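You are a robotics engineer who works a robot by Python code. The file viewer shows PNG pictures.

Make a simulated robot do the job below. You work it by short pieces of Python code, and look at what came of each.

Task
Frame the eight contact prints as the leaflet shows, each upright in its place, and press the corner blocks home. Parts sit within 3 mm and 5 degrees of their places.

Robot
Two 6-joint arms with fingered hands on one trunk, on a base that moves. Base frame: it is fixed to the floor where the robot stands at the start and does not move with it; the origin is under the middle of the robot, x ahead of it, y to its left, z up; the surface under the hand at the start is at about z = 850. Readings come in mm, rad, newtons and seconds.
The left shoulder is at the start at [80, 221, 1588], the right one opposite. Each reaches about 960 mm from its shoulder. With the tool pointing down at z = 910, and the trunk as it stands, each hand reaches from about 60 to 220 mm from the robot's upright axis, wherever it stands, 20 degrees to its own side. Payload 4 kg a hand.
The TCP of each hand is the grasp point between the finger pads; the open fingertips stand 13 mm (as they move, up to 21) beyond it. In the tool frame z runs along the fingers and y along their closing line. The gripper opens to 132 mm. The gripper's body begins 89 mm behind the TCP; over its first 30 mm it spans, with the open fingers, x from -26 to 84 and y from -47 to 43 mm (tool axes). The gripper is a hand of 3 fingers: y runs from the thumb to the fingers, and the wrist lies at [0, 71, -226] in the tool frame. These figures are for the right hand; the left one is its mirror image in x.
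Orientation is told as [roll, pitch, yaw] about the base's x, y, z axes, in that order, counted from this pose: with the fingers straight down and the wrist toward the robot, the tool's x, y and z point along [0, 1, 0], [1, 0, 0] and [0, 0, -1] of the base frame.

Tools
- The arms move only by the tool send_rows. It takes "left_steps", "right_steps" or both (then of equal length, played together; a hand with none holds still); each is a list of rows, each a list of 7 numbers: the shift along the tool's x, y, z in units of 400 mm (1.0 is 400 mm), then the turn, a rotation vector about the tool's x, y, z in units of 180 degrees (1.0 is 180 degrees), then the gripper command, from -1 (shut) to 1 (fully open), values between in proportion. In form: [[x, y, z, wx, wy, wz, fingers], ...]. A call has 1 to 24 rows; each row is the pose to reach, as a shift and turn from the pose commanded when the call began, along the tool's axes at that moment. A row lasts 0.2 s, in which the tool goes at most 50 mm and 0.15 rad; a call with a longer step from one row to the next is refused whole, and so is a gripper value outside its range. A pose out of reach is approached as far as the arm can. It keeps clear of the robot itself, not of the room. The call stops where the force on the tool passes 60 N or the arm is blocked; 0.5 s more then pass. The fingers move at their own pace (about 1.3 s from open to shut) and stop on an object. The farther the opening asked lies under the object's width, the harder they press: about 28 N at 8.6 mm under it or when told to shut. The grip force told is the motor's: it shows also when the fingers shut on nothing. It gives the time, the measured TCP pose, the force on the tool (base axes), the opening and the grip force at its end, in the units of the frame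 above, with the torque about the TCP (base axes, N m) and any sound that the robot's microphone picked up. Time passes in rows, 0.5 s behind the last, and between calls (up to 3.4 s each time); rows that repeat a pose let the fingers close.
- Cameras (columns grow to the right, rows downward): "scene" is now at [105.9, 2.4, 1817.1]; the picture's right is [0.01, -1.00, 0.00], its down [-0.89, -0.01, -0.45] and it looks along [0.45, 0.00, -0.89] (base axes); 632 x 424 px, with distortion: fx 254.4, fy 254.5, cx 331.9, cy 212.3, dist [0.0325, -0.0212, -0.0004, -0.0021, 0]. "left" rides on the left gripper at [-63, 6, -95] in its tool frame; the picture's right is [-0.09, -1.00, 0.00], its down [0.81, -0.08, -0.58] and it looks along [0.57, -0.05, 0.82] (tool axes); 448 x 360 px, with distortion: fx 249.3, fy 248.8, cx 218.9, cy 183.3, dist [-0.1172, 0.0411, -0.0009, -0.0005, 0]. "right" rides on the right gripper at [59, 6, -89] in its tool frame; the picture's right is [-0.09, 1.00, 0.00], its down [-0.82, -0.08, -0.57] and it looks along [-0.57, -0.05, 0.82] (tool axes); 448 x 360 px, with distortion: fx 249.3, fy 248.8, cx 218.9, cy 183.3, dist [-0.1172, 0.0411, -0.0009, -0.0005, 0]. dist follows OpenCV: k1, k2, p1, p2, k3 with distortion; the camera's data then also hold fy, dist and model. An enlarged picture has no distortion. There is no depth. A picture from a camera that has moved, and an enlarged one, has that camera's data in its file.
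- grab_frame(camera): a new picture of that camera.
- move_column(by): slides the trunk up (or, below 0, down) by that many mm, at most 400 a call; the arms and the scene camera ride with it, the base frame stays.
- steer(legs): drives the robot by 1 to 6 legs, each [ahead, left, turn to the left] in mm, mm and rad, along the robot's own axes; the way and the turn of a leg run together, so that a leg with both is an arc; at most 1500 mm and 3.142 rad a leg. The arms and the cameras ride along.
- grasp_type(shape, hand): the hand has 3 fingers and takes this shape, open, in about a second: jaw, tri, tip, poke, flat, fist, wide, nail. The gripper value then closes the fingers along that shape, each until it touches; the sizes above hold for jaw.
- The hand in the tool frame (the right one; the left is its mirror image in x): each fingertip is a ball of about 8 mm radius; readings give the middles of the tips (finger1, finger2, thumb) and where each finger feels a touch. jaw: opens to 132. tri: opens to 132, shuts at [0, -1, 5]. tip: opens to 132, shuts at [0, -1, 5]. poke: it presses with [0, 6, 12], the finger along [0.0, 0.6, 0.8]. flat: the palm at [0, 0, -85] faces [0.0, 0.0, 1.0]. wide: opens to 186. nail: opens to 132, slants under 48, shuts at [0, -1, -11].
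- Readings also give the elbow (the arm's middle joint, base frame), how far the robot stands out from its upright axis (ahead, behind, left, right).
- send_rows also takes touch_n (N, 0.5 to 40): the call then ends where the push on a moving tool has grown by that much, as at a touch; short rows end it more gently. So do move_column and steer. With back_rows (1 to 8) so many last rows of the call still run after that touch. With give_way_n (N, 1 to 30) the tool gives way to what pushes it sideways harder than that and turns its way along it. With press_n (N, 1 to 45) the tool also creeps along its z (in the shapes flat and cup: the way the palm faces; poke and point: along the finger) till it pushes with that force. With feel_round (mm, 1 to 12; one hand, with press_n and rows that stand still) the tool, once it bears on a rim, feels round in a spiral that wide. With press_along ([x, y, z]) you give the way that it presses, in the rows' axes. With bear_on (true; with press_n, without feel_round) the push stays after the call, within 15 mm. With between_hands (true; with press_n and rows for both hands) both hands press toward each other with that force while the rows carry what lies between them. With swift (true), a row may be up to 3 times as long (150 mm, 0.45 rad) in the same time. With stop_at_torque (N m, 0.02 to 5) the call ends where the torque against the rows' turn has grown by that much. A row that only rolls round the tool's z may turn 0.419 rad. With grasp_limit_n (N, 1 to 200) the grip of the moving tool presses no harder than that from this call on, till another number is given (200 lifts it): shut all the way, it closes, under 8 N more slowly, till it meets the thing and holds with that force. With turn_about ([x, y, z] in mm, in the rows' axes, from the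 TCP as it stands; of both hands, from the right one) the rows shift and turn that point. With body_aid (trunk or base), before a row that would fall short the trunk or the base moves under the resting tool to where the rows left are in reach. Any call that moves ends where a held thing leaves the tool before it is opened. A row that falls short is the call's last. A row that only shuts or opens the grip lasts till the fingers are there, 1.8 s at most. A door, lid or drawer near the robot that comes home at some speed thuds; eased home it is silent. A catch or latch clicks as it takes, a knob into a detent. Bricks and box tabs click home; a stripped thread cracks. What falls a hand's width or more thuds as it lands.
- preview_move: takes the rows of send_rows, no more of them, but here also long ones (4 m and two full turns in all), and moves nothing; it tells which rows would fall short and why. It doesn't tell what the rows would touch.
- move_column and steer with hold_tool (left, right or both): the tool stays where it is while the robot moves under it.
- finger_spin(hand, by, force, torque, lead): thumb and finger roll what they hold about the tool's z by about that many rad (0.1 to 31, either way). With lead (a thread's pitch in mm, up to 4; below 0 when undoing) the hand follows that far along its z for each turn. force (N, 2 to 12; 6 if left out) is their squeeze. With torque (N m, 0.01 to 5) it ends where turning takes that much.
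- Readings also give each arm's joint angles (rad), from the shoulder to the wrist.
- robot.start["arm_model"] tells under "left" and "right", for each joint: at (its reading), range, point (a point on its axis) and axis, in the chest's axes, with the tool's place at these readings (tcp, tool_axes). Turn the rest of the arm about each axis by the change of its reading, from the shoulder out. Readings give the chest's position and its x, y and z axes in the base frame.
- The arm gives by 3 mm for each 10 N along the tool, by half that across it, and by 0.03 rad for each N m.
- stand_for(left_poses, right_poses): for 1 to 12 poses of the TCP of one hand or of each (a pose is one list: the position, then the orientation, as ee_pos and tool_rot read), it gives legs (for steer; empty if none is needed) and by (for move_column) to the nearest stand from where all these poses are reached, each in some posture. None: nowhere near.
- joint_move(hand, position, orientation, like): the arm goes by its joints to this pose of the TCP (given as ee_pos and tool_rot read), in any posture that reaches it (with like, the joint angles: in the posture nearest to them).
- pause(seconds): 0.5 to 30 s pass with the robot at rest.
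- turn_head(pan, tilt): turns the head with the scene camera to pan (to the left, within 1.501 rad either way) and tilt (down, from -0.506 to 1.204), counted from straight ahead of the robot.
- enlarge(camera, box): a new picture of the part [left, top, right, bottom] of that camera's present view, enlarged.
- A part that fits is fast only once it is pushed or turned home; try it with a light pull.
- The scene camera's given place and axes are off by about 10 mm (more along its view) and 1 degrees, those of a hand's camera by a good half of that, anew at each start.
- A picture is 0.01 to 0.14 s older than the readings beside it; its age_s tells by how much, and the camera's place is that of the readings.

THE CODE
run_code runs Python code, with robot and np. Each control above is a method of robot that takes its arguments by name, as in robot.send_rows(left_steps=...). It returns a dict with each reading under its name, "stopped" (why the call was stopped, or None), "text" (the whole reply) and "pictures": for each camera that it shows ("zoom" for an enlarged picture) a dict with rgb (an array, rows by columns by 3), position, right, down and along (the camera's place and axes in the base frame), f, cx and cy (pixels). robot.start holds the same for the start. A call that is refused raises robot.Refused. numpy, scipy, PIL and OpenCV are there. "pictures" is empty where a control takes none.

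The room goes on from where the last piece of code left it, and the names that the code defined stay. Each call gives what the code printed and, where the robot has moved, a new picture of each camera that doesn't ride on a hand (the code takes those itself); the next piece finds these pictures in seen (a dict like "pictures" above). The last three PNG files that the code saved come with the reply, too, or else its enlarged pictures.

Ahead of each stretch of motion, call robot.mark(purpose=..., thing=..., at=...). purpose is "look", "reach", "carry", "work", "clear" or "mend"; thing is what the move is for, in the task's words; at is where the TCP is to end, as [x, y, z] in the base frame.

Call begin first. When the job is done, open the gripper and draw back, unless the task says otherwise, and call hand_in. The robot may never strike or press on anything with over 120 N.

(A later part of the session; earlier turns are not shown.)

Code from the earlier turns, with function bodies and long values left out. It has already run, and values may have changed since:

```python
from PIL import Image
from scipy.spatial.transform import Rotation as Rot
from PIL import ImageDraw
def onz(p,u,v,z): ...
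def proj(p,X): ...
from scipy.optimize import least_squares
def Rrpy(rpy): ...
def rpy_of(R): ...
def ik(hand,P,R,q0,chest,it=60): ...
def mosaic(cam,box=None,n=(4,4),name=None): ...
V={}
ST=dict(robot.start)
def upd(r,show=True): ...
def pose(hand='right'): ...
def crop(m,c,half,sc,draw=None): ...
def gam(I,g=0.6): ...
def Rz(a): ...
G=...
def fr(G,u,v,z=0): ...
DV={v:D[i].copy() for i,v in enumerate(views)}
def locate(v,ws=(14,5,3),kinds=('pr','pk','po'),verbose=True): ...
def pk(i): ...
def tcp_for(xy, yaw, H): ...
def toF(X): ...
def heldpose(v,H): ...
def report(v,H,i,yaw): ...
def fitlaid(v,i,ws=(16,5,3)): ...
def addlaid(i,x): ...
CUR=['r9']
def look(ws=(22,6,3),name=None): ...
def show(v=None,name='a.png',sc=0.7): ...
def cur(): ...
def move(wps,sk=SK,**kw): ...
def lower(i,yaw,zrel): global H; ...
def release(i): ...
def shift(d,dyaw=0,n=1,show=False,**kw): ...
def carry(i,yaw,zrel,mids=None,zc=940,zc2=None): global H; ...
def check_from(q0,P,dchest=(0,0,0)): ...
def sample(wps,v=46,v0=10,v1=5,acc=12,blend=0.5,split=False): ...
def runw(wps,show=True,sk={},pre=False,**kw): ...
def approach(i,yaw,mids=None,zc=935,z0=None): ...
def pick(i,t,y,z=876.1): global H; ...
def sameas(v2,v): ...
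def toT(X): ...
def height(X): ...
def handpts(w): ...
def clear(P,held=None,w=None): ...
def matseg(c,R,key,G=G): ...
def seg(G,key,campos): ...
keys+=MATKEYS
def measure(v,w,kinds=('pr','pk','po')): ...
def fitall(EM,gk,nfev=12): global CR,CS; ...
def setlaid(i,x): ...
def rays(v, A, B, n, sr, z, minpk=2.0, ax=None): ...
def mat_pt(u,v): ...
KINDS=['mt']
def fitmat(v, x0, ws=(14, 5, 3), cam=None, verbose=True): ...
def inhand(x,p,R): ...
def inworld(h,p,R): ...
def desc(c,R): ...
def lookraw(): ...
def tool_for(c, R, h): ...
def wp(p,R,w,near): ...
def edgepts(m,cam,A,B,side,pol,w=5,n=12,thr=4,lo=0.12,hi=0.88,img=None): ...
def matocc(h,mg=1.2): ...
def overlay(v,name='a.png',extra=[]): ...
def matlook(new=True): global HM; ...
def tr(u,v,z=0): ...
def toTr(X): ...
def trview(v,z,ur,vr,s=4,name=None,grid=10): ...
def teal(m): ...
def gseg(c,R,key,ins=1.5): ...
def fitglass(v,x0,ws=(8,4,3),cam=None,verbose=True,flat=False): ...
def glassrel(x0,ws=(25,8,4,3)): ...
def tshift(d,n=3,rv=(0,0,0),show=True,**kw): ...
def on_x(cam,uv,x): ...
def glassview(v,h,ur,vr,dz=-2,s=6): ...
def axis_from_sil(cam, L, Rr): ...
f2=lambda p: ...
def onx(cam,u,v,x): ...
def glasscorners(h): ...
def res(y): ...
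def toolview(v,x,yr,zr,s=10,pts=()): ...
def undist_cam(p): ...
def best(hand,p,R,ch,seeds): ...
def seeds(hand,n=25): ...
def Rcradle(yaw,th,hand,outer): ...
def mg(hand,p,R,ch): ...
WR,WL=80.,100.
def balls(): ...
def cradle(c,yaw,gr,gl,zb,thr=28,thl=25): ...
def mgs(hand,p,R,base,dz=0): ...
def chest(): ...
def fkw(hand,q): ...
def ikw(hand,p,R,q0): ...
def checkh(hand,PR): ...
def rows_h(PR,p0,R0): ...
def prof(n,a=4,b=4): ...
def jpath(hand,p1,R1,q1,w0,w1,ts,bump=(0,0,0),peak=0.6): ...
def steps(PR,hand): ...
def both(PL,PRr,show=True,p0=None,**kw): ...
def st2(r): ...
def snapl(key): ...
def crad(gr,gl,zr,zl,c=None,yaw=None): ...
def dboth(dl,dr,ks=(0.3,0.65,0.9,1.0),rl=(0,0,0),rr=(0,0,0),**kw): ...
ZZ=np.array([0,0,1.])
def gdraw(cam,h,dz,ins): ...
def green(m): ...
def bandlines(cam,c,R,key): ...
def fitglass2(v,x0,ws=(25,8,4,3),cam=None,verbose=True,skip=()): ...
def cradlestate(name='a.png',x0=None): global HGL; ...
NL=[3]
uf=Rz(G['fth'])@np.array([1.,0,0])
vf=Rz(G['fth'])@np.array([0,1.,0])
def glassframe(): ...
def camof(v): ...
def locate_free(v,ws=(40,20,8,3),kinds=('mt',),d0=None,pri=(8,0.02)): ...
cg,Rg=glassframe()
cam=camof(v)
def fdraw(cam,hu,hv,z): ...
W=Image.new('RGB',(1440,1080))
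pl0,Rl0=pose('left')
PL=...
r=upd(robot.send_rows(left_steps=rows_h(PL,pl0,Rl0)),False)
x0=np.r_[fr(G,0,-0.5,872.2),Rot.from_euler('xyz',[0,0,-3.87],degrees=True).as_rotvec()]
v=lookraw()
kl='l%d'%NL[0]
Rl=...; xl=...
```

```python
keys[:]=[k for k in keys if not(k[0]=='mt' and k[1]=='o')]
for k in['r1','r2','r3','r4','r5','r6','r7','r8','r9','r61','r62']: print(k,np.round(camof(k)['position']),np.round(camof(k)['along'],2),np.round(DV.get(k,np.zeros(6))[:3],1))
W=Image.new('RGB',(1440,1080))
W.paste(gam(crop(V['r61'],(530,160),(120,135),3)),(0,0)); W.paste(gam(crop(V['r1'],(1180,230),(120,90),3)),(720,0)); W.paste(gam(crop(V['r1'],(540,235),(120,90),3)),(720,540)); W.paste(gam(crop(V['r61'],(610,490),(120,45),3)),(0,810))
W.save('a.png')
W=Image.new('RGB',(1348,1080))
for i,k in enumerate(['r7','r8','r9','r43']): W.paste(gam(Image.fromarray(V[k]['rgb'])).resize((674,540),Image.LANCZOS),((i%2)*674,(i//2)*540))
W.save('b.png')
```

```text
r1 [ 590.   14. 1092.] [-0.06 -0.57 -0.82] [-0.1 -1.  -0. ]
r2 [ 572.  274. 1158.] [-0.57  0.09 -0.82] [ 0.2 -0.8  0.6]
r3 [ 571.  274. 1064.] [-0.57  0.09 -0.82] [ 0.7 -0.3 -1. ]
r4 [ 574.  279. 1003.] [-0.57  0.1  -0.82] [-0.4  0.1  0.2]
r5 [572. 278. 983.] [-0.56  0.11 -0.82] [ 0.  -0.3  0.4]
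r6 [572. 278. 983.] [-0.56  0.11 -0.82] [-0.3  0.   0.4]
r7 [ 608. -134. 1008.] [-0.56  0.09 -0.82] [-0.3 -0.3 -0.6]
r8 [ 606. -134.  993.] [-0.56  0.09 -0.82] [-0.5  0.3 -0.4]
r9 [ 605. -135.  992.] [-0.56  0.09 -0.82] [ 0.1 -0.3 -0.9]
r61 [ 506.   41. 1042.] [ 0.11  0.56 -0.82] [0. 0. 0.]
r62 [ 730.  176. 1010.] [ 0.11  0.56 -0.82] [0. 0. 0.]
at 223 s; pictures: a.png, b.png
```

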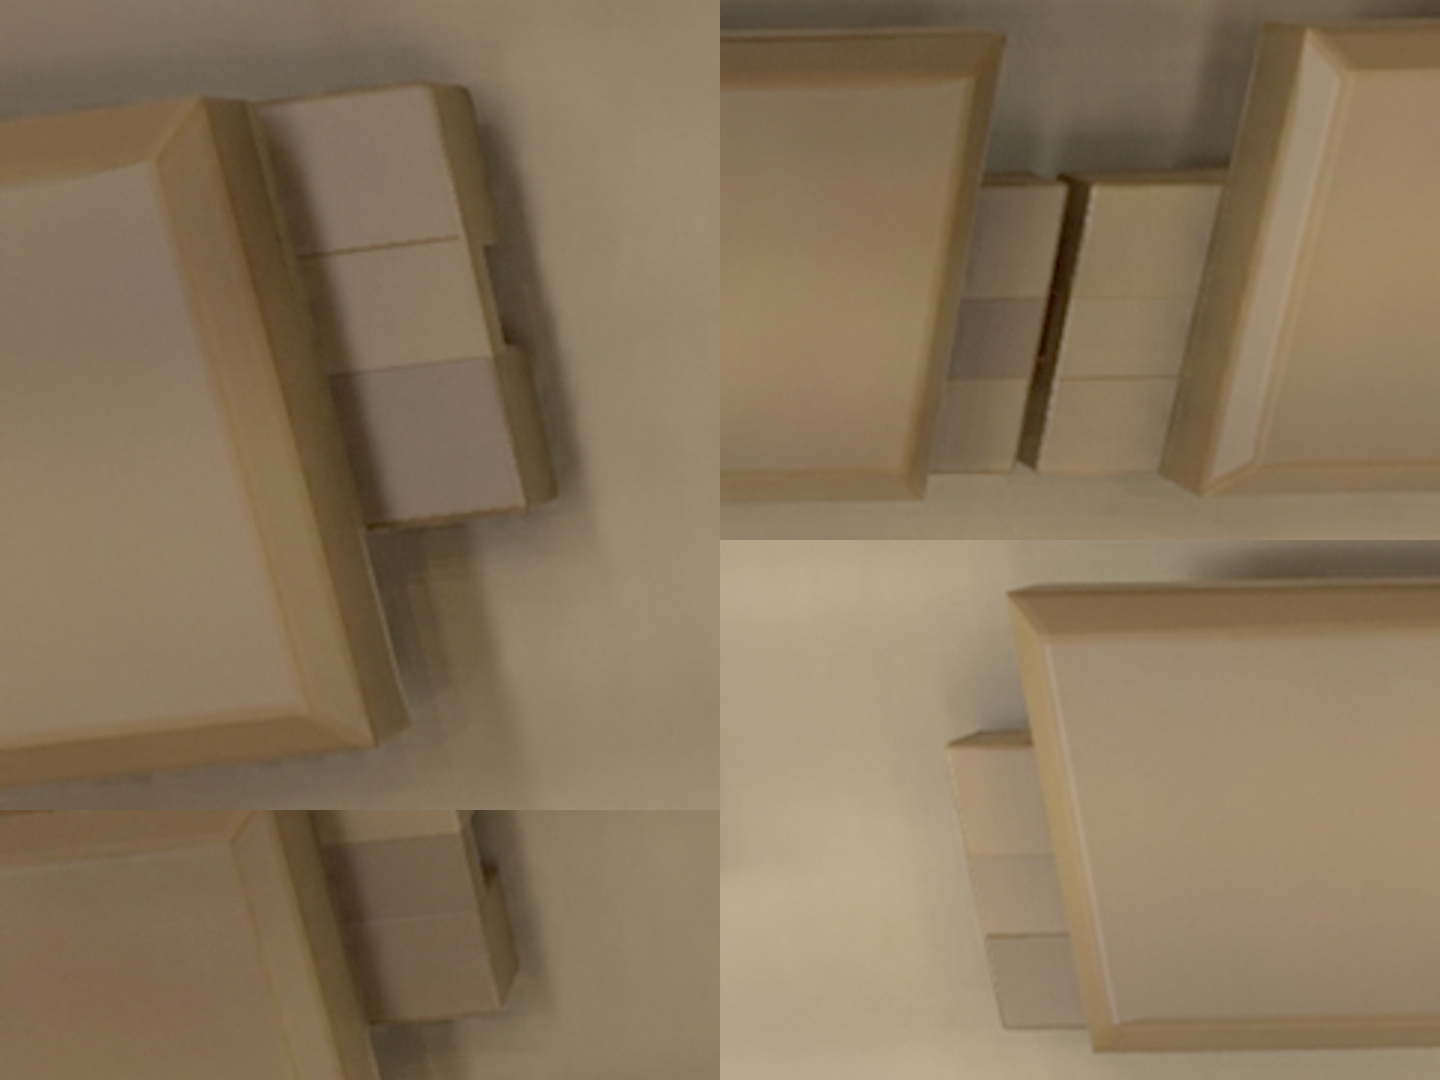

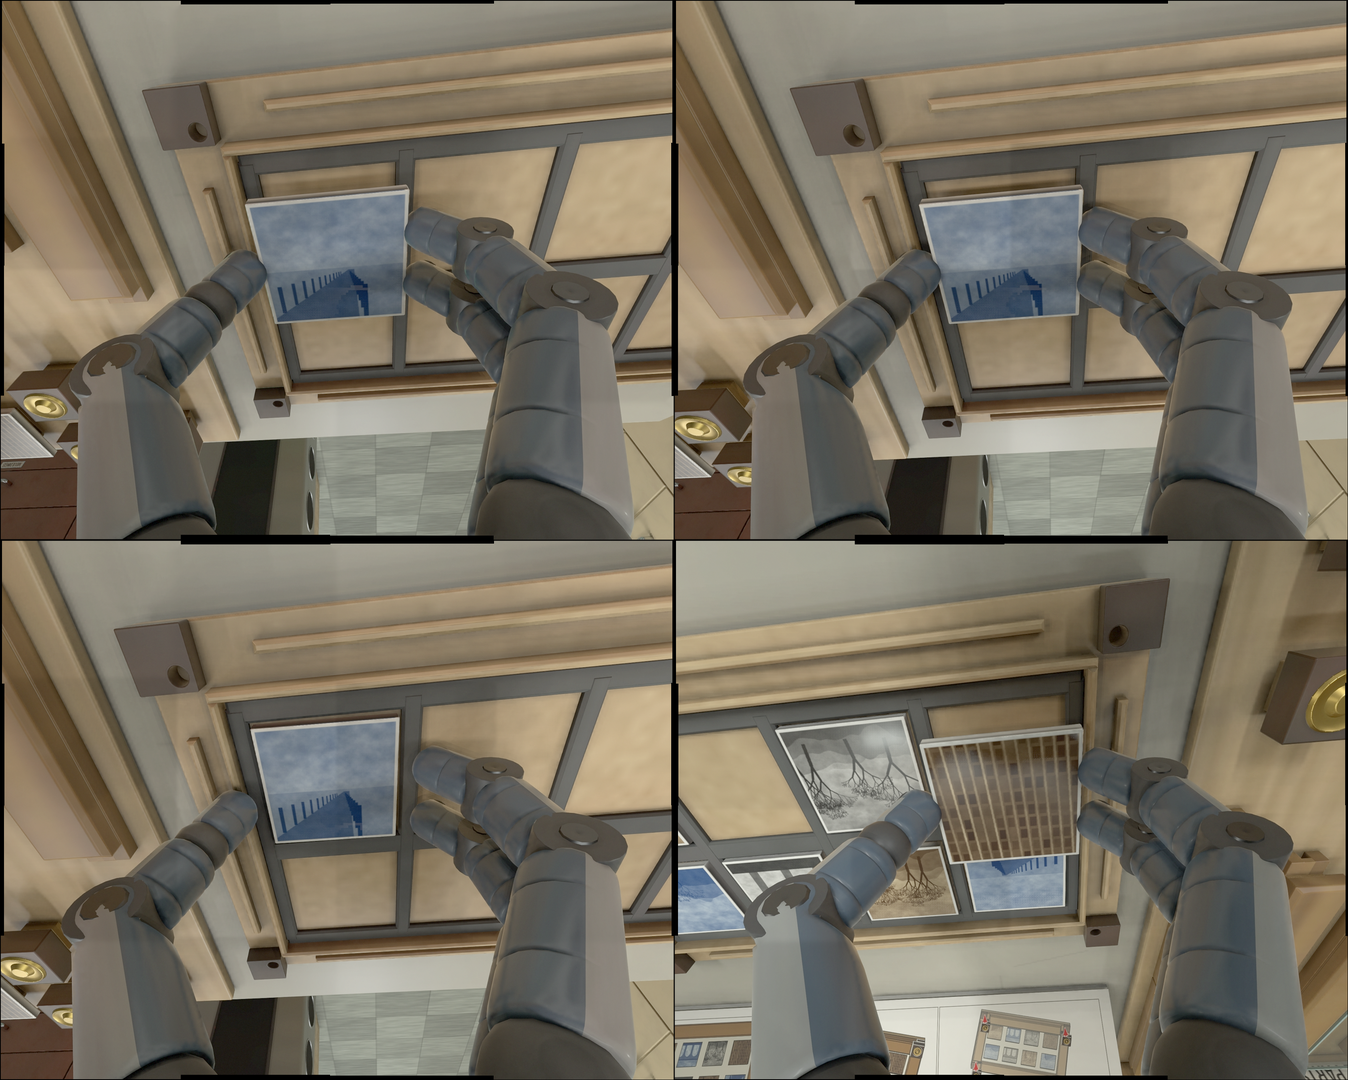

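```python
def cp(o,s,off=(0,0)): return lambda x,y:(o[0]+(x-off[0])/s-0.5+0.5/s,o[1]+(y-off[1])/s-0.5+0.5/s)
A_=cp((410,25),3); B_=cp((1060,140),3,(720,0)); C_=cp((420,145),3,(720,540))
def railpt(D,L,name,e):
    wb,wl,hb,H,c,t,gw,gh=[D[k] for k in('wb','wl','hb','H','c','t','gw','gh')]; l=L-t
    P={'fo':(l-c,-wb+c,H),'fl':(l-c,wl-c,H),'co':(l,-wb,H-c),'cl':(l,wl,H-c),'bo':(l,-wb,hb),'bl':(l,wl,hb),'to':(L,-wb,hb),'ti':(L,wb,hb),'zo':(L,-wb,0),'zi':(L,wb,0),'go':(L,-gw,gh),'gi':(L,gw,gh),'ho':(L,-gw,0),'hi':(L,gw,0),'si':(l,wb,hb)}[name]
    return np.array([e*P[0],P[1],P[2]])
obs=[('r61','L2',-1,n,A_(*xy)) for n,xy in dict(fo=(155,162),co=(203,98),bo=(252,103),fl=(300,707),cl=(375,745),bl=(410,722),to=(427,82),ti=(527,508),zo=(468,90),zi=(557,495),go=(483,245),gi=(505,345),ho=(497,243),hi=(520,347),si=(365,527)).items()]
obs+=[('r1','S1',1,n,B_(*xy)) for n,xy in dict(cl=(1005,35),co=(925,498),fl=(975,78),fo=(905,470),ti=(1065,182),to=(1012,472)).items()]
obs+=[('r1','S2',-1,n,B_(*xy)) for n,xy in dict(bl=(1265,25),cl=(1310,30),fl=(1348,70),fo=(1258,462),co=(1205,495),bo=(1160,472),ti=(1092,183),to=(1038,472)).items()]
obs+=[('r1','S1',-1,n,C_(*xy)) for n,xy in dict(cl=(1008,593),bl=(1035,585),fl=(1045,635),fo=(1115,1022),co=(1093,1051),ti=(947,745),zi=(980,731),to=(1003,1028)).items()]
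nm=['wb','wl','hb','H','c','t','gw','gh','Ls','S1u','S1v','S2u','S2v','L2u','L2v','a','a2']
x0=[10.5,20.5,9,18,2.5,10,3,5,78,5,-278,165,-278,100,-226,0,0]
def mk(x): return dict(zip(nm,x))
def res(x,zt):
    D=mk(x); o=[]
    for v_,r_,e,n,uv in obs:
        L=D['Ls']+(61 if r_[0]=='L' else 0); X=tr(D[r_+'u'],D[r_+'v'],zt)+Rz(-4.89+D['a' if r_[0]=='S' else 'a2'])@railpt(D,L,n,e); o.append(proj(camof(v_),X)[0]-uv)
    return np.r_[np.concatenate(o),D['a2']/0.5]
for zt in(857.5,859.5):
    s=least_squares(res,x0,args=(zt,),loss='soft_l1'); print(zt,{k:round(float(a),2) for k,a in mk(s.x).items()},'rms',np.sqrt(np.mean(s.fun**2)).round(2))
RD=mk(s.x)
def wire(D,L,c,R):
    segs=[]
    for e in(-1,1):
        for a,b in[('fo','fl'),('co','cl'),('bo','bl'),('to','ti'),('fo','co'),('fl','cl'),('co','bo'),('cl','bl'),('to','zo'),('ti','zi'),('to','bo'),('ti','si'),('zo','ho'),('ho','go'),('go','gi'),('gi','hi'),('hi','zi')]: segs.append([c+R@railpt(D,L,n,e) for n in(a,b)])
    for n in('fo','fl','co','cl','zo','bl'): segs.append([c+R@railpt(D,L,n,e) for e in(-1,1)])
    return segs
def drawsegs(cam,segs,col=(255,0,0)):
    out=[]
    for A,B in segs:
        X=A+np.outer(np.linspace(0,1,12),B-A); X=X[(X-cam['position'])@cam['along']>25]
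        if len(X)>1: out.append((proj(cam,X),col))
    return out
W=Image.new('RGB',(1440,1080)); cS1=tr(RD['S1u'],RD['S1v'],859.5); RS=Rz(-4.89+RD['a'])
for i,(k,e) in enumerate([('r7',-1),('r9',-1),('r43',-1),('s6',1)]):
    cam=camof(k); W.paste(gam(crop(V[k],proj(cam,cS1+RS@[e*70,5,9])[0],(120,90),3,drawsegs(cam,wire(RD,RD['Ls'],cS1,RS)))),((i%2)*720,(i//2)*540))
W.save('a.png')
```

```text
857.5 {'wb': 10.29, 'wl': 20.8, 'hb': 8.58, 'H': 19.97, 'c': 2.58, 't': 9.82, 'gw': 2.58, 'gh': 4.5, 'Ls': 78.87, 'S1u': -1.95, 'S1v': -278.02, 'S2u': 157.98, 'S2v': -277.93, 'L2u': 94.69, 'L2v': -225.37, 'a': 0.05, 'a2': 0.03} rms 0.8
859.5 {'wb': 10.19, 'wl': 20.61, 'hb': 8.45, 'H': 19.73, 'c': 2.56, 't': 9.73, 'gw': 2.55, 'gh': 4.45, 'Ls': 78.21, 'S1u': -1.96, 'S1v': -277.74, 'S2u': 156.65, 'S2v': -277.65, 'L2u': 93.55, 'L2v': -225.39, 'a': 0.05, 'a2': 0.02} rms 0.8
at 223 s; pictures: a.png
```

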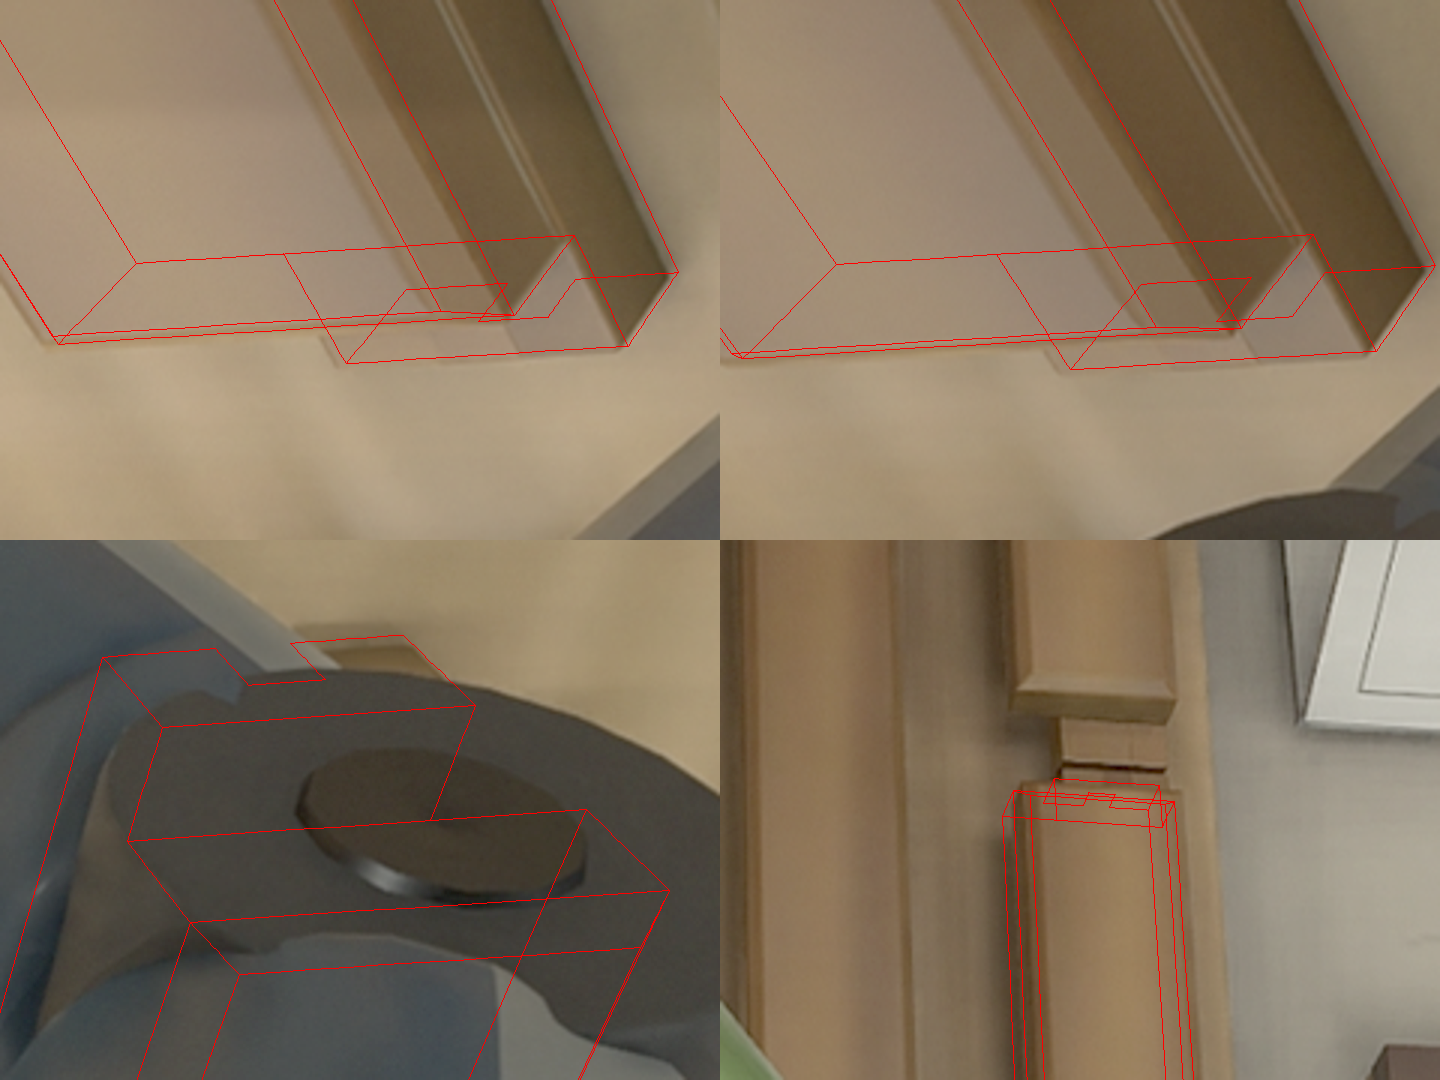

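```python
RD.update(wb=10.25,wl=20.65,hb=8.6,H=19.8,c=2.55,t=9.75,gw=2.55,gh=4.5,Ls=78.2,Ll=139.2)
ZT=859.5; ZB=863.4
RAIL={'S1':(tr(-2,-277.7,ZT),-4.85,78.2),'S2':(tr(156.7,-277.7,ZT),-4.85,78.2),'L2':(tr(93.6,-225.4,ZT),-4.87,139.2),'L1':(tr(93.6,-168,ZT),-4.87,139.2)}
f_=G['fth']
SEAT={'right':(fr(G,0,-150.5,ZB),f_),'left':(fr(G,0,150.5,ZB),f_+180),'back':(fr(G,89.5,0,ZB),f_+90),'front':(fr(G,-89.5,0,ZB),f_-90)}
def railtool(c,a,side,s=0,dz=0):
    yaw=a+90*side; return c+Rz(a)@[s,5.2,20.8+dz],Rrpy(np.radians([0,0,yaw])),yaw
def seedset(hand):
    S=[np.array([0.3,0.4,0,1.3,q5,-1.5,q7]) for q5,q7 in[(-0.3,-1.5),(0.3,0),(0.9,1.6),(0.3,2.7),(-0.3,-2.7)]]
    return S if hand=='right' else [q*np.array([-1,1,1,1,-1,1,-1]) for q in S]
def margin(hand,p,R,base,cz):
    c=np.array([base[0]+2,base[1],cz]); A=Rz(base[2]); bm=(-1,None)
    for q0 in seedset(hand):
        q,e,m_=ik(hand,A.T@(p-c),A.T@R,q0,np.zeros(3),it=40)
        if e<2e-3 and q[5]<0 and m_>bm[0]: bm=(m_,q)
    return bm
import itertools,time
t0=time.time()
for hand,bases in[('left',[(55,-100,0),(55,-180,0),(55,-260,0),(50,-340,0)]),('right',[(55,-20,0),(60,80,0),(60,160,0)])]:
  for base in bases:
    for cz in(1400,1450,1500):
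        s_=''
        for k,(c,a,L) in RAIL.items():
            s_+=k+':'+'/'.join('%.2f'%margin(hand,*railtool(c,a,sd)[:2],base,cz)[0] for sd in(1,-1))+' '
        for k,(c,a) in SEAT.items():
            s_+=k+':'+'/'.join('%.2f'%margin(hand,*railtool(c,a,sd,dz=4)[:2],base,cz)[0] for sd in(1,-1))+' '
        print(hand,base[:2],cz,s_.replace('-1.00','--'))
print(time.time()-t0)
```

```text
left (55, -100) 1400 S1:0.25/0.02 S2:0.48/0.38 L2:0.29/0.22 L1:0.24/0.27 right:0.66/0.03 left:--/0.32 back:0.54/-- front:--/0.51 
left (55, -100) 1450 S1:0.36/0.13 S2:0.44/-- L2:0.41/0.33 L1:0.35/0.38 right:0.74/-- left:--/0.43 back:0.61/0.02 front:--/0.64 
left (55, -100) 1500 S1:0.47/0.25 S2:--/-- L2:0.54/0.48 L1:0.49/0.52 right:0.83/-- left:0.06/0.54 back:0.68/-- front:--/0.76 
left (55, -180) 1400 S1:0.14/0.10 S2:0.39/0.37 L2:0.21/0.28 L1:0.17/0.34 right:0.62/-- left:--/0.19 back:0.40/-- front:--/0.50 
left (55, -180) 1450 S1:0.25/0.21 S2:0.52/0.47 L2:0.32/0.39 L1:0.29/0.46 right:0.74/-- left:0.02/0.30 back:0.45/-- front:--/0.62 
left (55, -180) 1500 S1:0.36/0.32 S2:--/-- L2:0.46/0.52 L1:0.44/0.59 right:0.86/0.13 left:0.13/0.41 back:0.51/0.01 front:--/0.76 
left (55, -260) 1400 S1:0.04/0.20 S2:0.32/0.42 L2:0.14/0.36 L1:0.13/0.44 right:0.51/-- left:0.02/0.05 back:0.24/-- front:--/0.36 
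left (55, -260) 1450 S1:0.14/0.31 S2:0.42/0.56 L2:0.26/0.47 L1:0.27/0.55 right:0.62/-- left:0.13/0.16 back:0.28/-- front:--/0.49 
left (55, -260) 1500 S1:0.26/0.42 S2:--/-- L2:0.42/0.60 L1:0.31/0.69 right:0.74/0.02 left:0.24/0.27 back:0.32/-- front:--/0.59 
left (50, -340) 1400 S1:--/0.31 S2:0.33/0.51 L2:0.13/0.47 L1:0.17/0.55 right:0.39/-- left:0.15/-- back:0.05/-- front:--/0.20 
left (50, -340) 1450 S1:0.07/0.42 S2:--/0.60 L2:0.27/0.58 L1:--/0.68 right:0.51/-- left:0.26/0.04 back:0.07/-- front:--/0.24 
left (50, -340) 1500 S1:0.19/0.54 S2:--/-- L2:--/0.72 L1:--/0.67 right:0.63/0.01 left:0.37/0.15 back:0.10/-- front:--/0.28 
right (55, -20) 1400 S1:--/0.48 S2:--/0.66 L2:--/0.64 L1:--/0.75 right:0.20/-- left:0.35/-- back:--/-- front:--/0.09 
right (55, -20) 1450 S1:0.01/0.60 S2:--/0.44 L2:--/0.76 L1:--/0.62 right:0.31/-- left:0.47/-- back:--/-- front:--/0.12 
right (55, -20) 1500 S1:0.15/0.71 S2:--/-- L2:--/0.57 L1:--/-- right:0.43/0.10 left:0.58/0.01 back:0.01/-- front:--/0.15 
right (60, 80) 1400 S1:--/0.34 S2:0.29/0.51 L2:0.10/0.48 L1:0.15/0.57 right:0.36/-- left:0.19/-- back:0.00/-- front:--/0.13 
right (60, 80) 1450 S1:0.04/0.45 S2:--/0.64 L2:0.24/0.60 L1:--/0.69 right:0.48/-- left:0.30/0.00 back:0.02/-- front:--/0.16 
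right (60, 80) 1500 S1:0.16/0.56 S2:--/-- L2:--/0.73 L1:--/0.71 right:0.59/0.01 left:0.41/0.11 back:0.04/-- front:--/0.19 
right (60, 160) 1400 S1:0.01/0.23 S2:0.29/0.42 L2:0.12/0.38 L1:0.11/0.46 right:0.48/-- left:0.05/0.02 back:0.20/-- front:--/0.32 
right (60, 160) 1450 S1:0.11/0.33 S2:0.46/0.55 L2:0.24/0.49 L1:0.25/0.57 right:0.59/-- left:0.16/0.12 back:0.23/-- front:--/0.45 
right (60, 160) 1500 S1:0.23/0.45 S2:--/-- L2:0.40/0.62 L1:--/0.70 right:0.71/-- left:0.27/0.23 back:0.27/-- front:--/0.54 
9.380144834518433
at 223 s; pictures: none, as the robot has not moved
```

```python
m=mosaic('scene',None,(3,2)); m['tcp'],m['Rt']=pose(); V['s9']=m
gam(Image.fromarray(m['rgb'])).resize((1400,int(1400*m['rgb'].shape[0]/m['rgb'].shape[1]))).save('a.png')
cl=camof('l10')
for nm,uv in[('cab foot1',(712,763)),('cab foot2',(690,872)),('cab corner foot',(745,700))]: print(nm,np.round(onz(cl,uv[0]/0.8,uv[1]/0.8,0)))
print(ST['stands out'],ST['right_elbow'],ST['left_elbow'])
print(robot.start['right_ee_pos'],robot.start['right_joint angles'],robot.start['left_ee_pos'],robot.start['stands out'])
```

```text
cab foot1 [-1292. -1010.     0.]
cab foot2 [-1911.  -961.    -0.]
cab corner foot [-1059. -1119.     0.]
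[778.0, 290.0, 376.0, 304.0] [136.2, -409.0, 1160.5] [178.9, 31.6, 1178.4]
[613.8, -207.3, 984.7] [-0.021, 0.73, 0.0, 0.597, 0.016, -2.023, 0.023] [442.7, 593.4, 986.1] [740.0, 290.0, 649.0, 292.0]
at 223 s; pictures: a.png
```

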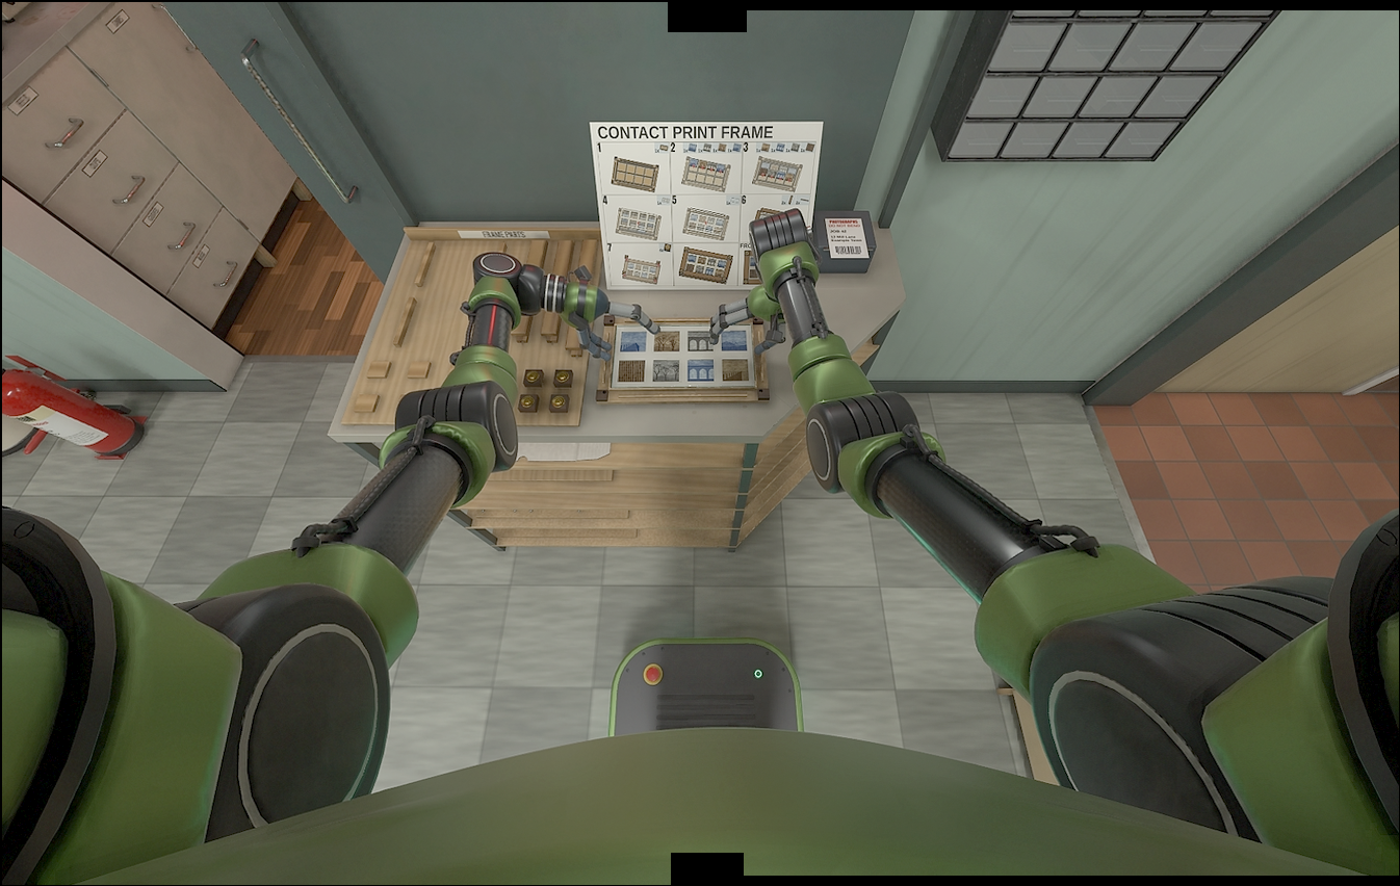

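```python
BL0=[np.array([451,8,880.]),np.array([456,62,880.]),np.array([402,67,880.]),np.array([397,11,880.])]
cand=[]
for k in V:
    if k[0] in 'rl':
        c_=camof(k)
        for i,b in enumerate(BL0):
            d_=b-c_['position']; uv=proj(c_,b)[0]
            if d_@c_['along']>30 and 60<uv[0]<1625 and 60<uv[1]<1290: cand.append((round(np.degrees(np.arctan2(-d_[2],np.hypot(*d_[:2])))),round(np.linalg.norm(d_)),k,i,uv))
cand.sort(key=lambda a:a[0]+a[1]/30)
print([a[:4] for a in cand[:40]])
W=Image.new('RGB',(1440,1080)); seen_=[]; n=0
for el,ds,k,i,uv in cand:
    key=(tuple(np.round(camof(k)['position']/40)),i)
    if key in seen_: continue
    seen_.append(key); I=gam(crop(V[k],uv,(90,90),2)); ImageDraw.Draw(I).text((2,2),'%s %d el%d'%(k,i,el),fill=(255,255,0)); W.paste(I,((n%4)*360,(n//4)*360)); n+=1
    if n==12: break
W.save('a.png')
```

```text
[(11, 516, 'l3', 1), (11, 518, 'l2', 1), (11, 519, 'l1', 1), (10, 554, 'l3', 2), (10, 556, 'l2', 2), (10, 556, 'l3', 0), (10, 557, 'l1', 2), (10, 559, 'l1', 0), (10, 559, 'l2', 0), (12, 514, 'l4', 1), (12, 514, 'l5', 1), (11, 552, 'l4', 2), (11, 552, 'l5', 2), (11, 554, 'l4', 0), (11, 554, 'l5', 0), (18, 348, 'r59', 3), (18, 348, 'r60', 3), (10, 591, 'l4', 3), (10, 591, 'l5', 3), (10, 593, 'l3', 3), (10, 595, 'l2', 3), (10, 596, 'l1', 3), (19, 341, 'r59', 0), (19, 341, 'r60', 0), (20, 313, 'r15', 3), (20, 314, 'r14', 3), (13, 528, 'l6', 1), (19, 350, 'r58', 3), (12, 565, 'l6', 2), (12, 568, 'l6', 0), (11, 604, 'l6', 3), (21, 308, 'r9', 2), (20, 344, 'r58', 0), (19, 381, 'r19', 3), (14, 534, 'l0', 1), (13, 571, 'l0', 2), (13, 574, 'l0', 0), (20, 365, 'r19', 0), (22, 308, 'r8', 2), (22, 326, 'r46', 2)]
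at 223 s; pictures: a.png
```

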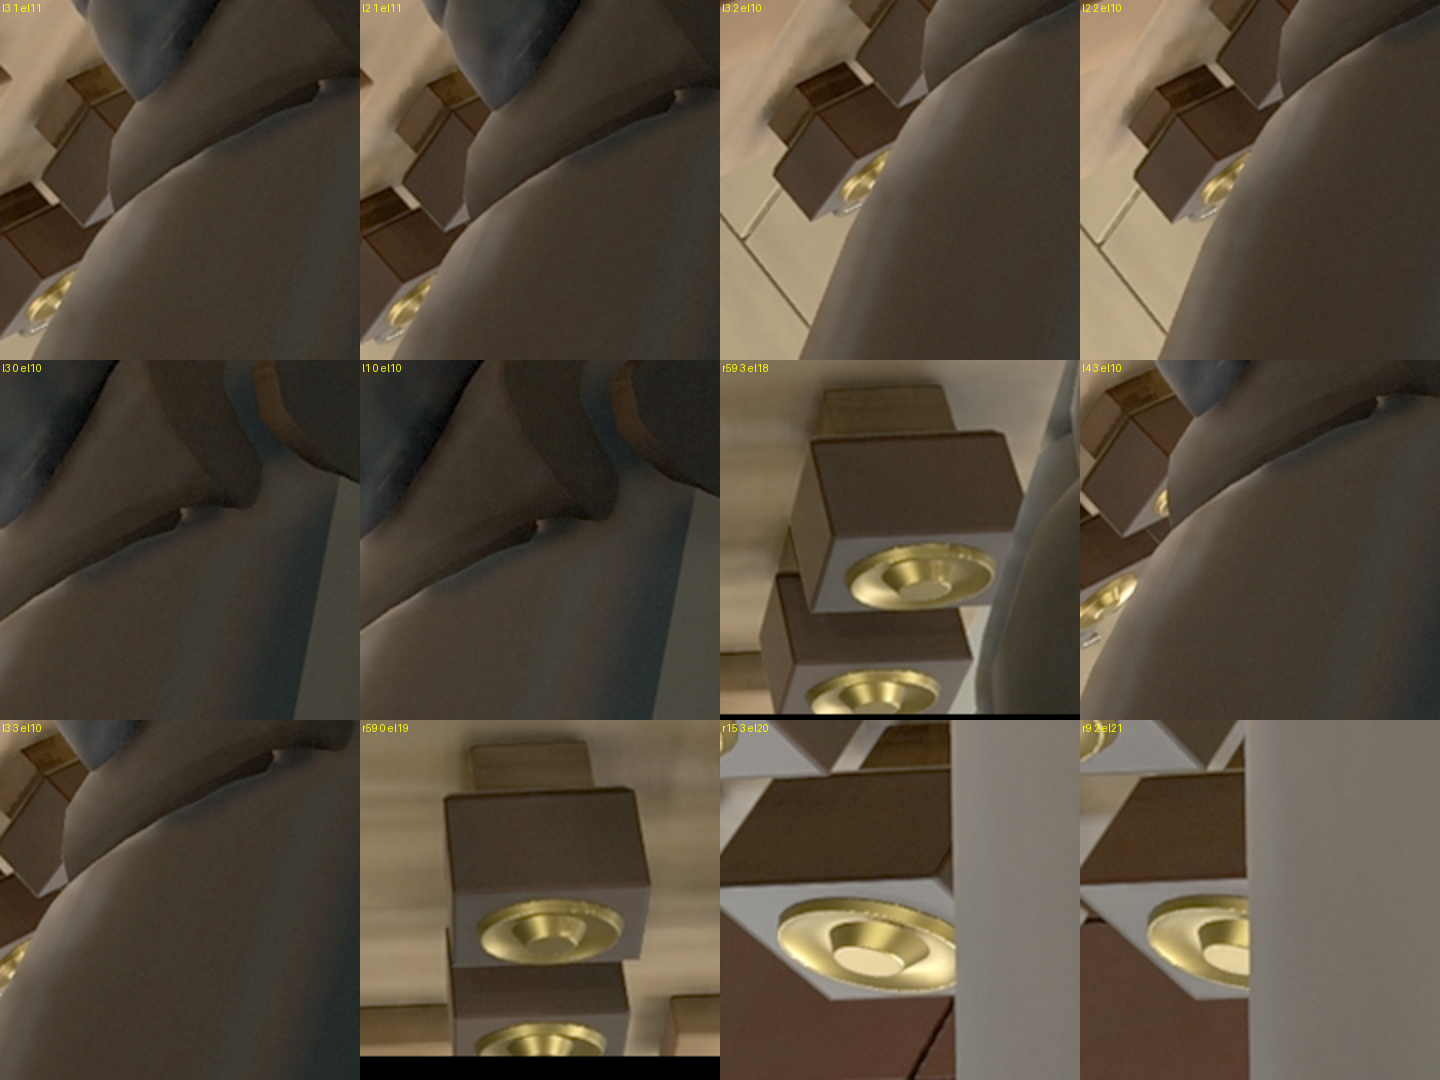

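```python
HOLE={'FR':fr(G,-84.5,-145.5,872.3),'BR':fr(G,84.5,-145.5,872.3),'BL':fr(G,84.5,145.5,872.3),'FL':fr(G,-84.5,145.5,872.3)}
for base in[(55,-140,0),(20,-140,0)]:
  for hand in('left','right'):
    s_=''
    for k,P in list(zip('0123',BL0))+list(HOLE.items()):
        s_+=k+':'+'/'.join('%.2f'%margin(hand,np.r_[P[:2],895],Rrpy(np.radians([0,0,y_])),base,1455)[0] for y_ in(-4,86,176,-94))+'  '
    print(base,hand,s_.replace('-1.00','--'))
for base in[(55,-140,0),(35,-140,0),(20,-140,0)]:
    s_=''
    for k,sd in[('L1',1),('L2',-1),('S1',-1),('S2',1)]: s_+=k+':%.2f/%.2f '%tuple(margin('left',*railtool(*RAIL[k][:2],sd,dz=dz)[:2],base,1455)[0] for dz in(0,35))
    for k,sd in[('back',1),('front',-1),('left',-1),('right',1)]: s_+=k+':%.2f/%.2f '%tuple(margin('left',*railtool(*SEAT[k],sd,dz=dz)[:2],base,1455)[0] for dz in(4,35))
    print(base,s_)
```

```text
(55, -140, 0) left 0:--/0.22/0.07/0.03  1:--/0.11/--/0.13  2:--/0.09/--/0.12  3:--/0.23/0.14/--  FR:--/0.60/0.61/--  BR:--/0.85/0.81/--  BL:--/0.38/0.21/0.08  FL:--/0.39/0.42/--  
(55, -140, 0) right 0:--/--/0.60/0.63  1:0.02/--/0.62/0.57  2:0.01/--/0.54/0.47  3:--/--/0.53/0.53  FR:--/0.06/--/0.15  BR:--/0.15/--/0.21  BL:--/0.01/0.62/0.64  FL:--/--/0.59/0.68  
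(20, -140, 0) left 0:--/0.22/0.04/0.06  1:--/0.12/--/0.15  2:--/0.10/--/0.13  3:--/0.21/0.09/0.02  FR:--/0.67/0.66/--  BR:--/0.72/0.81/--  BL:--/0.41/0.18/0.14  FL:--/0.36/0.35/--  
(20, -140, 0) right 0:--/--/0.65/0.69  1:0.06/--/0.67/0.64  2:0.02/--/0.59/0.53  3:--/--/0.58/0.59  FR:--/0.07/--/0.16  BR:--/0.19/--/0.24  BL:0.02/0.10/0.60/0.66  FL:--/--/0.63/0.66  
(55, -140, 0) L1:0.33/0.24 L2:0.37/0.29 S1:0.18/0.10 S2:0.46/0.49 back:0.54/0.50 front:0.67/0.60 left:0.38/0.31 right:0.76/0.72 
(35, -140, 0) L1:0.38/0.29 L2:0.42/0.33 S1:0.20/0.13 S2:-1.00/0.43 back:0.52/0.48 front:0.70/0.62 left:0.38/0.31 right:0.80/0.74 
(20, -140, 0) L1:0.43/0.32 L2:0.46/0.36 S1:0.23/0.15 S2:-1.00/-1.00 back:0.51/0.47 front:0.69/0.64 left:0.38/0.31 right:0.82/0.74
at 223 s; pictures: none, as the robot has not moved
```

```python
robot.mark(purpose='clear',thing='glass',at=[498,-120,953])
r=upd(robot.move_column(by=35),False)
hd=np.degrees(ST['robot x, y, heading'][2]); leg=np.array([236.4,95.7,0]); dW=Rz(hd)@leg
pt,Rt,_=railtool(*RAIL['L1'][:2],1,dz=52); pl=pt-dW; print(np.round(pt),np.round(pl))
qL1=ikw('left',pl,Rt,np.array(ST['left_joint angles']))[0]
qR1=np.array(ST['right_joint angles']); qR1[[0,1,3,5]]=[-0.85,0.45,1.25,-1.55]
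ts=prof(15,3,3)
PL=jpath('left',pl,Rt,qL1,WL,42,ts,(0,0,8),0.5); PRr=jpath('right',None,None,qR1,WR,132,ts,(0,0,25),0.35)
# take out the model's offset at the left end
e=pl-PL[-1][0]; PL=[(p+e*t,R,w) for (p,R,w),t in zip(PL,ts)]
print(steps(PL,'left'),steps(PRr,'right'),checkh('left',PL)[0].min(),checkh('right',PRr)[0].min())
for (p,R,w),(p2,R2,w2) in list(zip(PL,PRr))[::2]:
    X=p+(handpts(w)*[-1,1,1])@R.T; X2=p2+handpts(w2)@R2.T; print(np.round(p),round(X[:,2].min()),np.round(p2),round(X2[:,2].min()),np.round(np.degrees(rpy_of(R2))))
print(robot.preview_move(left_steps=rows_h(PL,*pose('left')),right_steps=rows_h(PRr,*pose('right')))['text'][:200])
```

```text
[694.  87. 932.] [451.   8. 932.]
(np.float64(11.8), 0.048) (np.float64(32.8), 0.055) 0.2 0.33
[ 498. -117.  953.] 905 [ 484. -314.  946.] 907 [ -1. -28.  87.]
[ 492. -104.  948.] 906 [ 466. -262.  954.] 914 [ -2. -29.  93.]
[485. -86. 945.] 909 [ 440. -204.  957.] 914 [ -4. -29. 100.]
[478. -66. 942.] 913 [ 407. -148.  950.] 904 [ -6. -29. 107.]
[471. -46. 938.] 914 [368. -98. 937.] 889 [ -7. -29. 114.]
[464. -25. 933.] 914 [325. -52. 925.] 874 [ -9. -29. 121.]
[456.  -3. 931.] 915 [277. -11. 917.] 865 [-11. -29. 128.]
[451.   8. 932.] 917 [251.   7. 915.] 863 [-12. -29. 131.]
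every row is in reach
left fingertips at the last pose, as now bent (base frame): [[466.0, 65.0, 928.0], [442.0, 67.0, 927.0], [445.0, -51.0, 928.0]]
right fingertips at the last pose, as now bent (ba
at 224 s; pictures: scene
```

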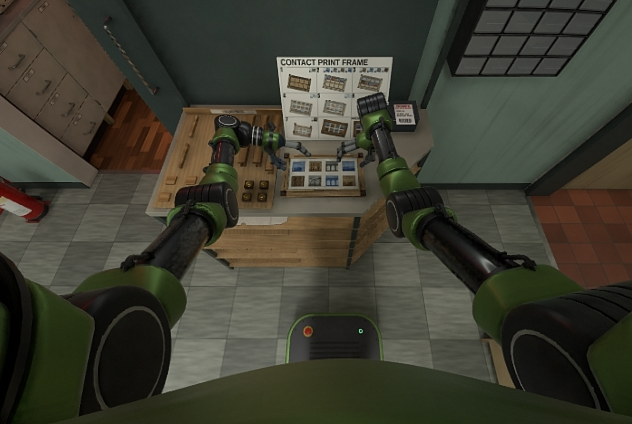

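```python
qR1[[0,1,3,5]]=[0.55,0.42,1.35,-1.6]
PRr=jpath('right',None,None,qR1,WR,132,ts,(0,0,15),0.35)
print(steps(PRr,'right'),checkh('right',PRr)[0].min())
for (p2,R2,w2) in PRr[::2]:
    X2=p2+handpts(w2)@R2.T; print(np.round(p2),round(X2[:,2].min()),np.round(np.degrees(rpy_of(R2))))
print('after drive',np.round(PRr[-1][0]+dW))
print(robot.preview_move(left_steps=rows_h(PL,*pose('left')),right_steps=rows_h(PRr,*pose('right')))['text'][:30])
```

```text
(np.float64(35.4), 0.057) 0.34
[ 488. -336.  945.] 907 [ -1. -28.  85.]
[ 490. -395.  950.] 910 [ -2. -29.  81.]
[ 485. -464.  953.] 909 [ -4. -29.  76.]
[ 471. -533.  949.] 903 [ -6. -29.  70.]
[ 450. -598.  943.] 894 [ -8. -29.  65.]
[ 421. -660.  937.] 885 [-10. -29.  59.]
[ 385. -717.  934.] 882 [-12. -30.  54.]
[ 365. -744.  934.] 882 [-13. -30.  51.]
after drive [ 607. -665.  934.]
every row is in reach
left fin
at 224 s; pictures: scene
```

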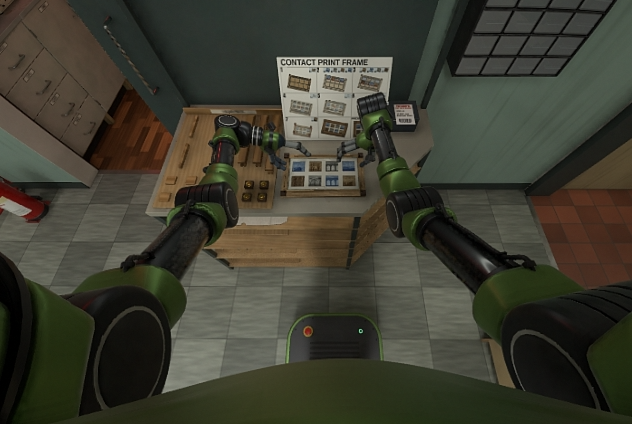

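```python
qR1[[0,1,3,5]]=[0.8,0.08,1.7,-1.75]
ts=prof(17,3,3)
PL=jpath('left',pl,Rt,qL1,WL,42,ts,(0,0,8),0.5); e=pl-PL[-1][0]; PL=[(p+e*t,R,w) for (p,R,w),t in zip(PL,ts)]
PRr=jpath('right',None,None,qR1,WR,132,ts,(0,0,15),0.35)
print(steps(PRr,'right'),checkh('right',PRr)[0].min(),[(np.round(p2).tolist(),round((p2+handpts(w2)@R2.T)[:,2].min())) for p2,R2,w2 in PRr[::3]],'after',np.round(PRr[-1][0]+dW))
assert steps(PRr,'right')[0]<49 and min((p2+handpts(w2)@R2.T)[:,2].min() for p2,R2,w2 in PRr[:8])>895 and (PRr[-1][0]+dW)[0]<480
robot.mark(purpose='reach',thing='long rail',at=[float(a) for a in np.round(pt)])
r=both(PL,PRr); WLc=[42.]
r=upd(robot.steer(legs=[[236.4,95.7,0.0]]),False); st2(r); print(ST['stands out'])
def lsnap():
    k='l%d'%NL[0]; NL[0]+=1; snapl(k); DV[k]=np.zeros(6); CURL[0]=k; return k
CURL=[None]; k=lsnap(); show(k,'a.png',0.8)
```

```text
(np.float64(41.1), 0.067) 0.26 [([486.0, -338.0, 943.0], 905), ([465.0, -445.0, 935.0], 894), ([417.0, -552.0, 921.0], 876), ([348.0, -639.0, 904.0], 856), ([266.0, -704.0, 891.0], 840), ([187.0, -740.0, 888.0], 837)] after [ 420. -665.  888.]
Traceback (most recent call last):
  File "code125", line 7, in <module>
    assert steps(PRr,'right')[0]<49 and min((p2+handpts(w2)@R2.T)[:,2].min() for p2,R2,w2 in PRr[:8])>895 and (PRr[-1][0]+dW)[0]<480
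           ^^^^^^^^^^^^^^^^^^^^^^^^^^^^^^^^^^^^^^^^^^^^^^^^^^^^^^^^^^^^^^^^^^^^^^^^^^^^^^^^^^^^^^^^^^^^^^^^^^^^^^^^^^^^^^^^^^^^^^^^^
AssertionError
at 224 s; pictures: none, as the robot has not moved
```

```python
bestq=None
for q2 in np.arange(0,0.7,0.04):
    for q4 in np.arange(1.4,2.2,0.04):
        q=qR1.copy(); q[[0,1,3,5]]=[0.85,q2,q4,-1.7]; a,_=fkw('right',q); c_=np.linalg.norm(a+dW-[420,-710,965])
        if bestq is None or c_<bestq[0]: bestq=(c_,q)
qR1=bestq[1]; print(qR1)
PRr=jpath('right',None,None,qR1,WR,132,ts,(0,0,12),0.4)
print(steps(PRr,'right'),checkh('right',PRr)[0].min(),[(np.round(p2).tolist(),round((p2+handpts(w2)@R2.T)[:,2].min())) for p2,R2,w2 in PRr[::3]],'after',np.round(PRr[-1][0]+dW))
assert steps(PRr,'right')[0]<49 and min((p2+handpts(w2)@R2.T)[:,2].min() for p2,R2,w2 in PRr)>895 and (PRr[-1][0]+dW)[0]<480
robot.mark(purpose='reach',thing='long rail',at=[float(a) for a in np.round(pt)])
r=both(PL,PRr); WLc=[42.]
r=upd(robot.steer(legs=[[236.4,95.7,0.0]]),False); st2(r); print(ST['stands out'])
def lsnap():
    k='l%d'%NL[0]; NL[0]+=1; snapl(k); DV[k]=np.zeros(6); CURL[0]=k; return k
CURL=[None]; k=lsnap(); show(k,'a.png',0.8)
```

```text
[ 0.85  0.08  0.    1.88 -0.2  -1.7  -1.41]
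(np.float64(42.8), 0.072) 0.3 [([487.0, -338.0, 944.0], 906), ([475.0, -452.0, 944.0], 903), ([433.0, -569.0, 945.0], 900), ([366.0, -667.0, 945.0], 896), ([281.0, -742.0, 948.0], 896), ([196.0, -787.0, 959.0], 907)] after [ 428. -712.  961.]
t 229.2 stop None
  left [449.2, 7.4, 931.6] [ 0.17 -0.29 85.31] F [0.5, 0.2, 0.1] mean None T [0.01, 0.01, -0.01] w 41.2 gf 0.1 tips [[-11.7, 29.2, 4.7], [11.9, 29.2, 4.9], [-0.3, -30.1, 3.8]] touch None
  right [184.7, -791.9, 961.2] [-19.02 -29.97  35.92] F [0.2, 0.2, -1.0] mean None T [-0.02, 0.0, 0.05] w 131.1 gf 0.1 tips [[11.6, 73.6, 5.3], [-11.8, 74.2, 5.7], [-0.1, -75.5, 4.2]] touch None
   [] [-197.9, -213.5, 1456.1] [-202.5, -213.9, -0.07]
t 232.1 stop None
  left [690.8, 83.8, 933.5] [ 0.17 -0.4  84.97] F [-0.7, -1.0, 0.0] mean None T [0.01, 0.0, -0.01] w 41.2 gf 0.0 tips [[-11.7, 29.2, 4.7], [11.9, 29.2, 4.9], [-0.3, -30.1, 3.8]] touch None
  right [423.5, -714.4, 959.9] [-19.31 -30.19  35.98] F [-0.4, -0.5, 0.5] mean None T [0.02, 0.04, -0.03] w 131.1 gf 0.1 tips [[11.6, 73.6, 5.3], [-11.8, 74.2, 5.7], [-0.1, -75.5, 4.2]] touch None
   [] [43.5, -135.1, 1456.7] [41.4, -133.7, -0.073]
[724.0, 290.0, 392.0, 605.0]
at 232 s; pictures: scene, a.png
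```

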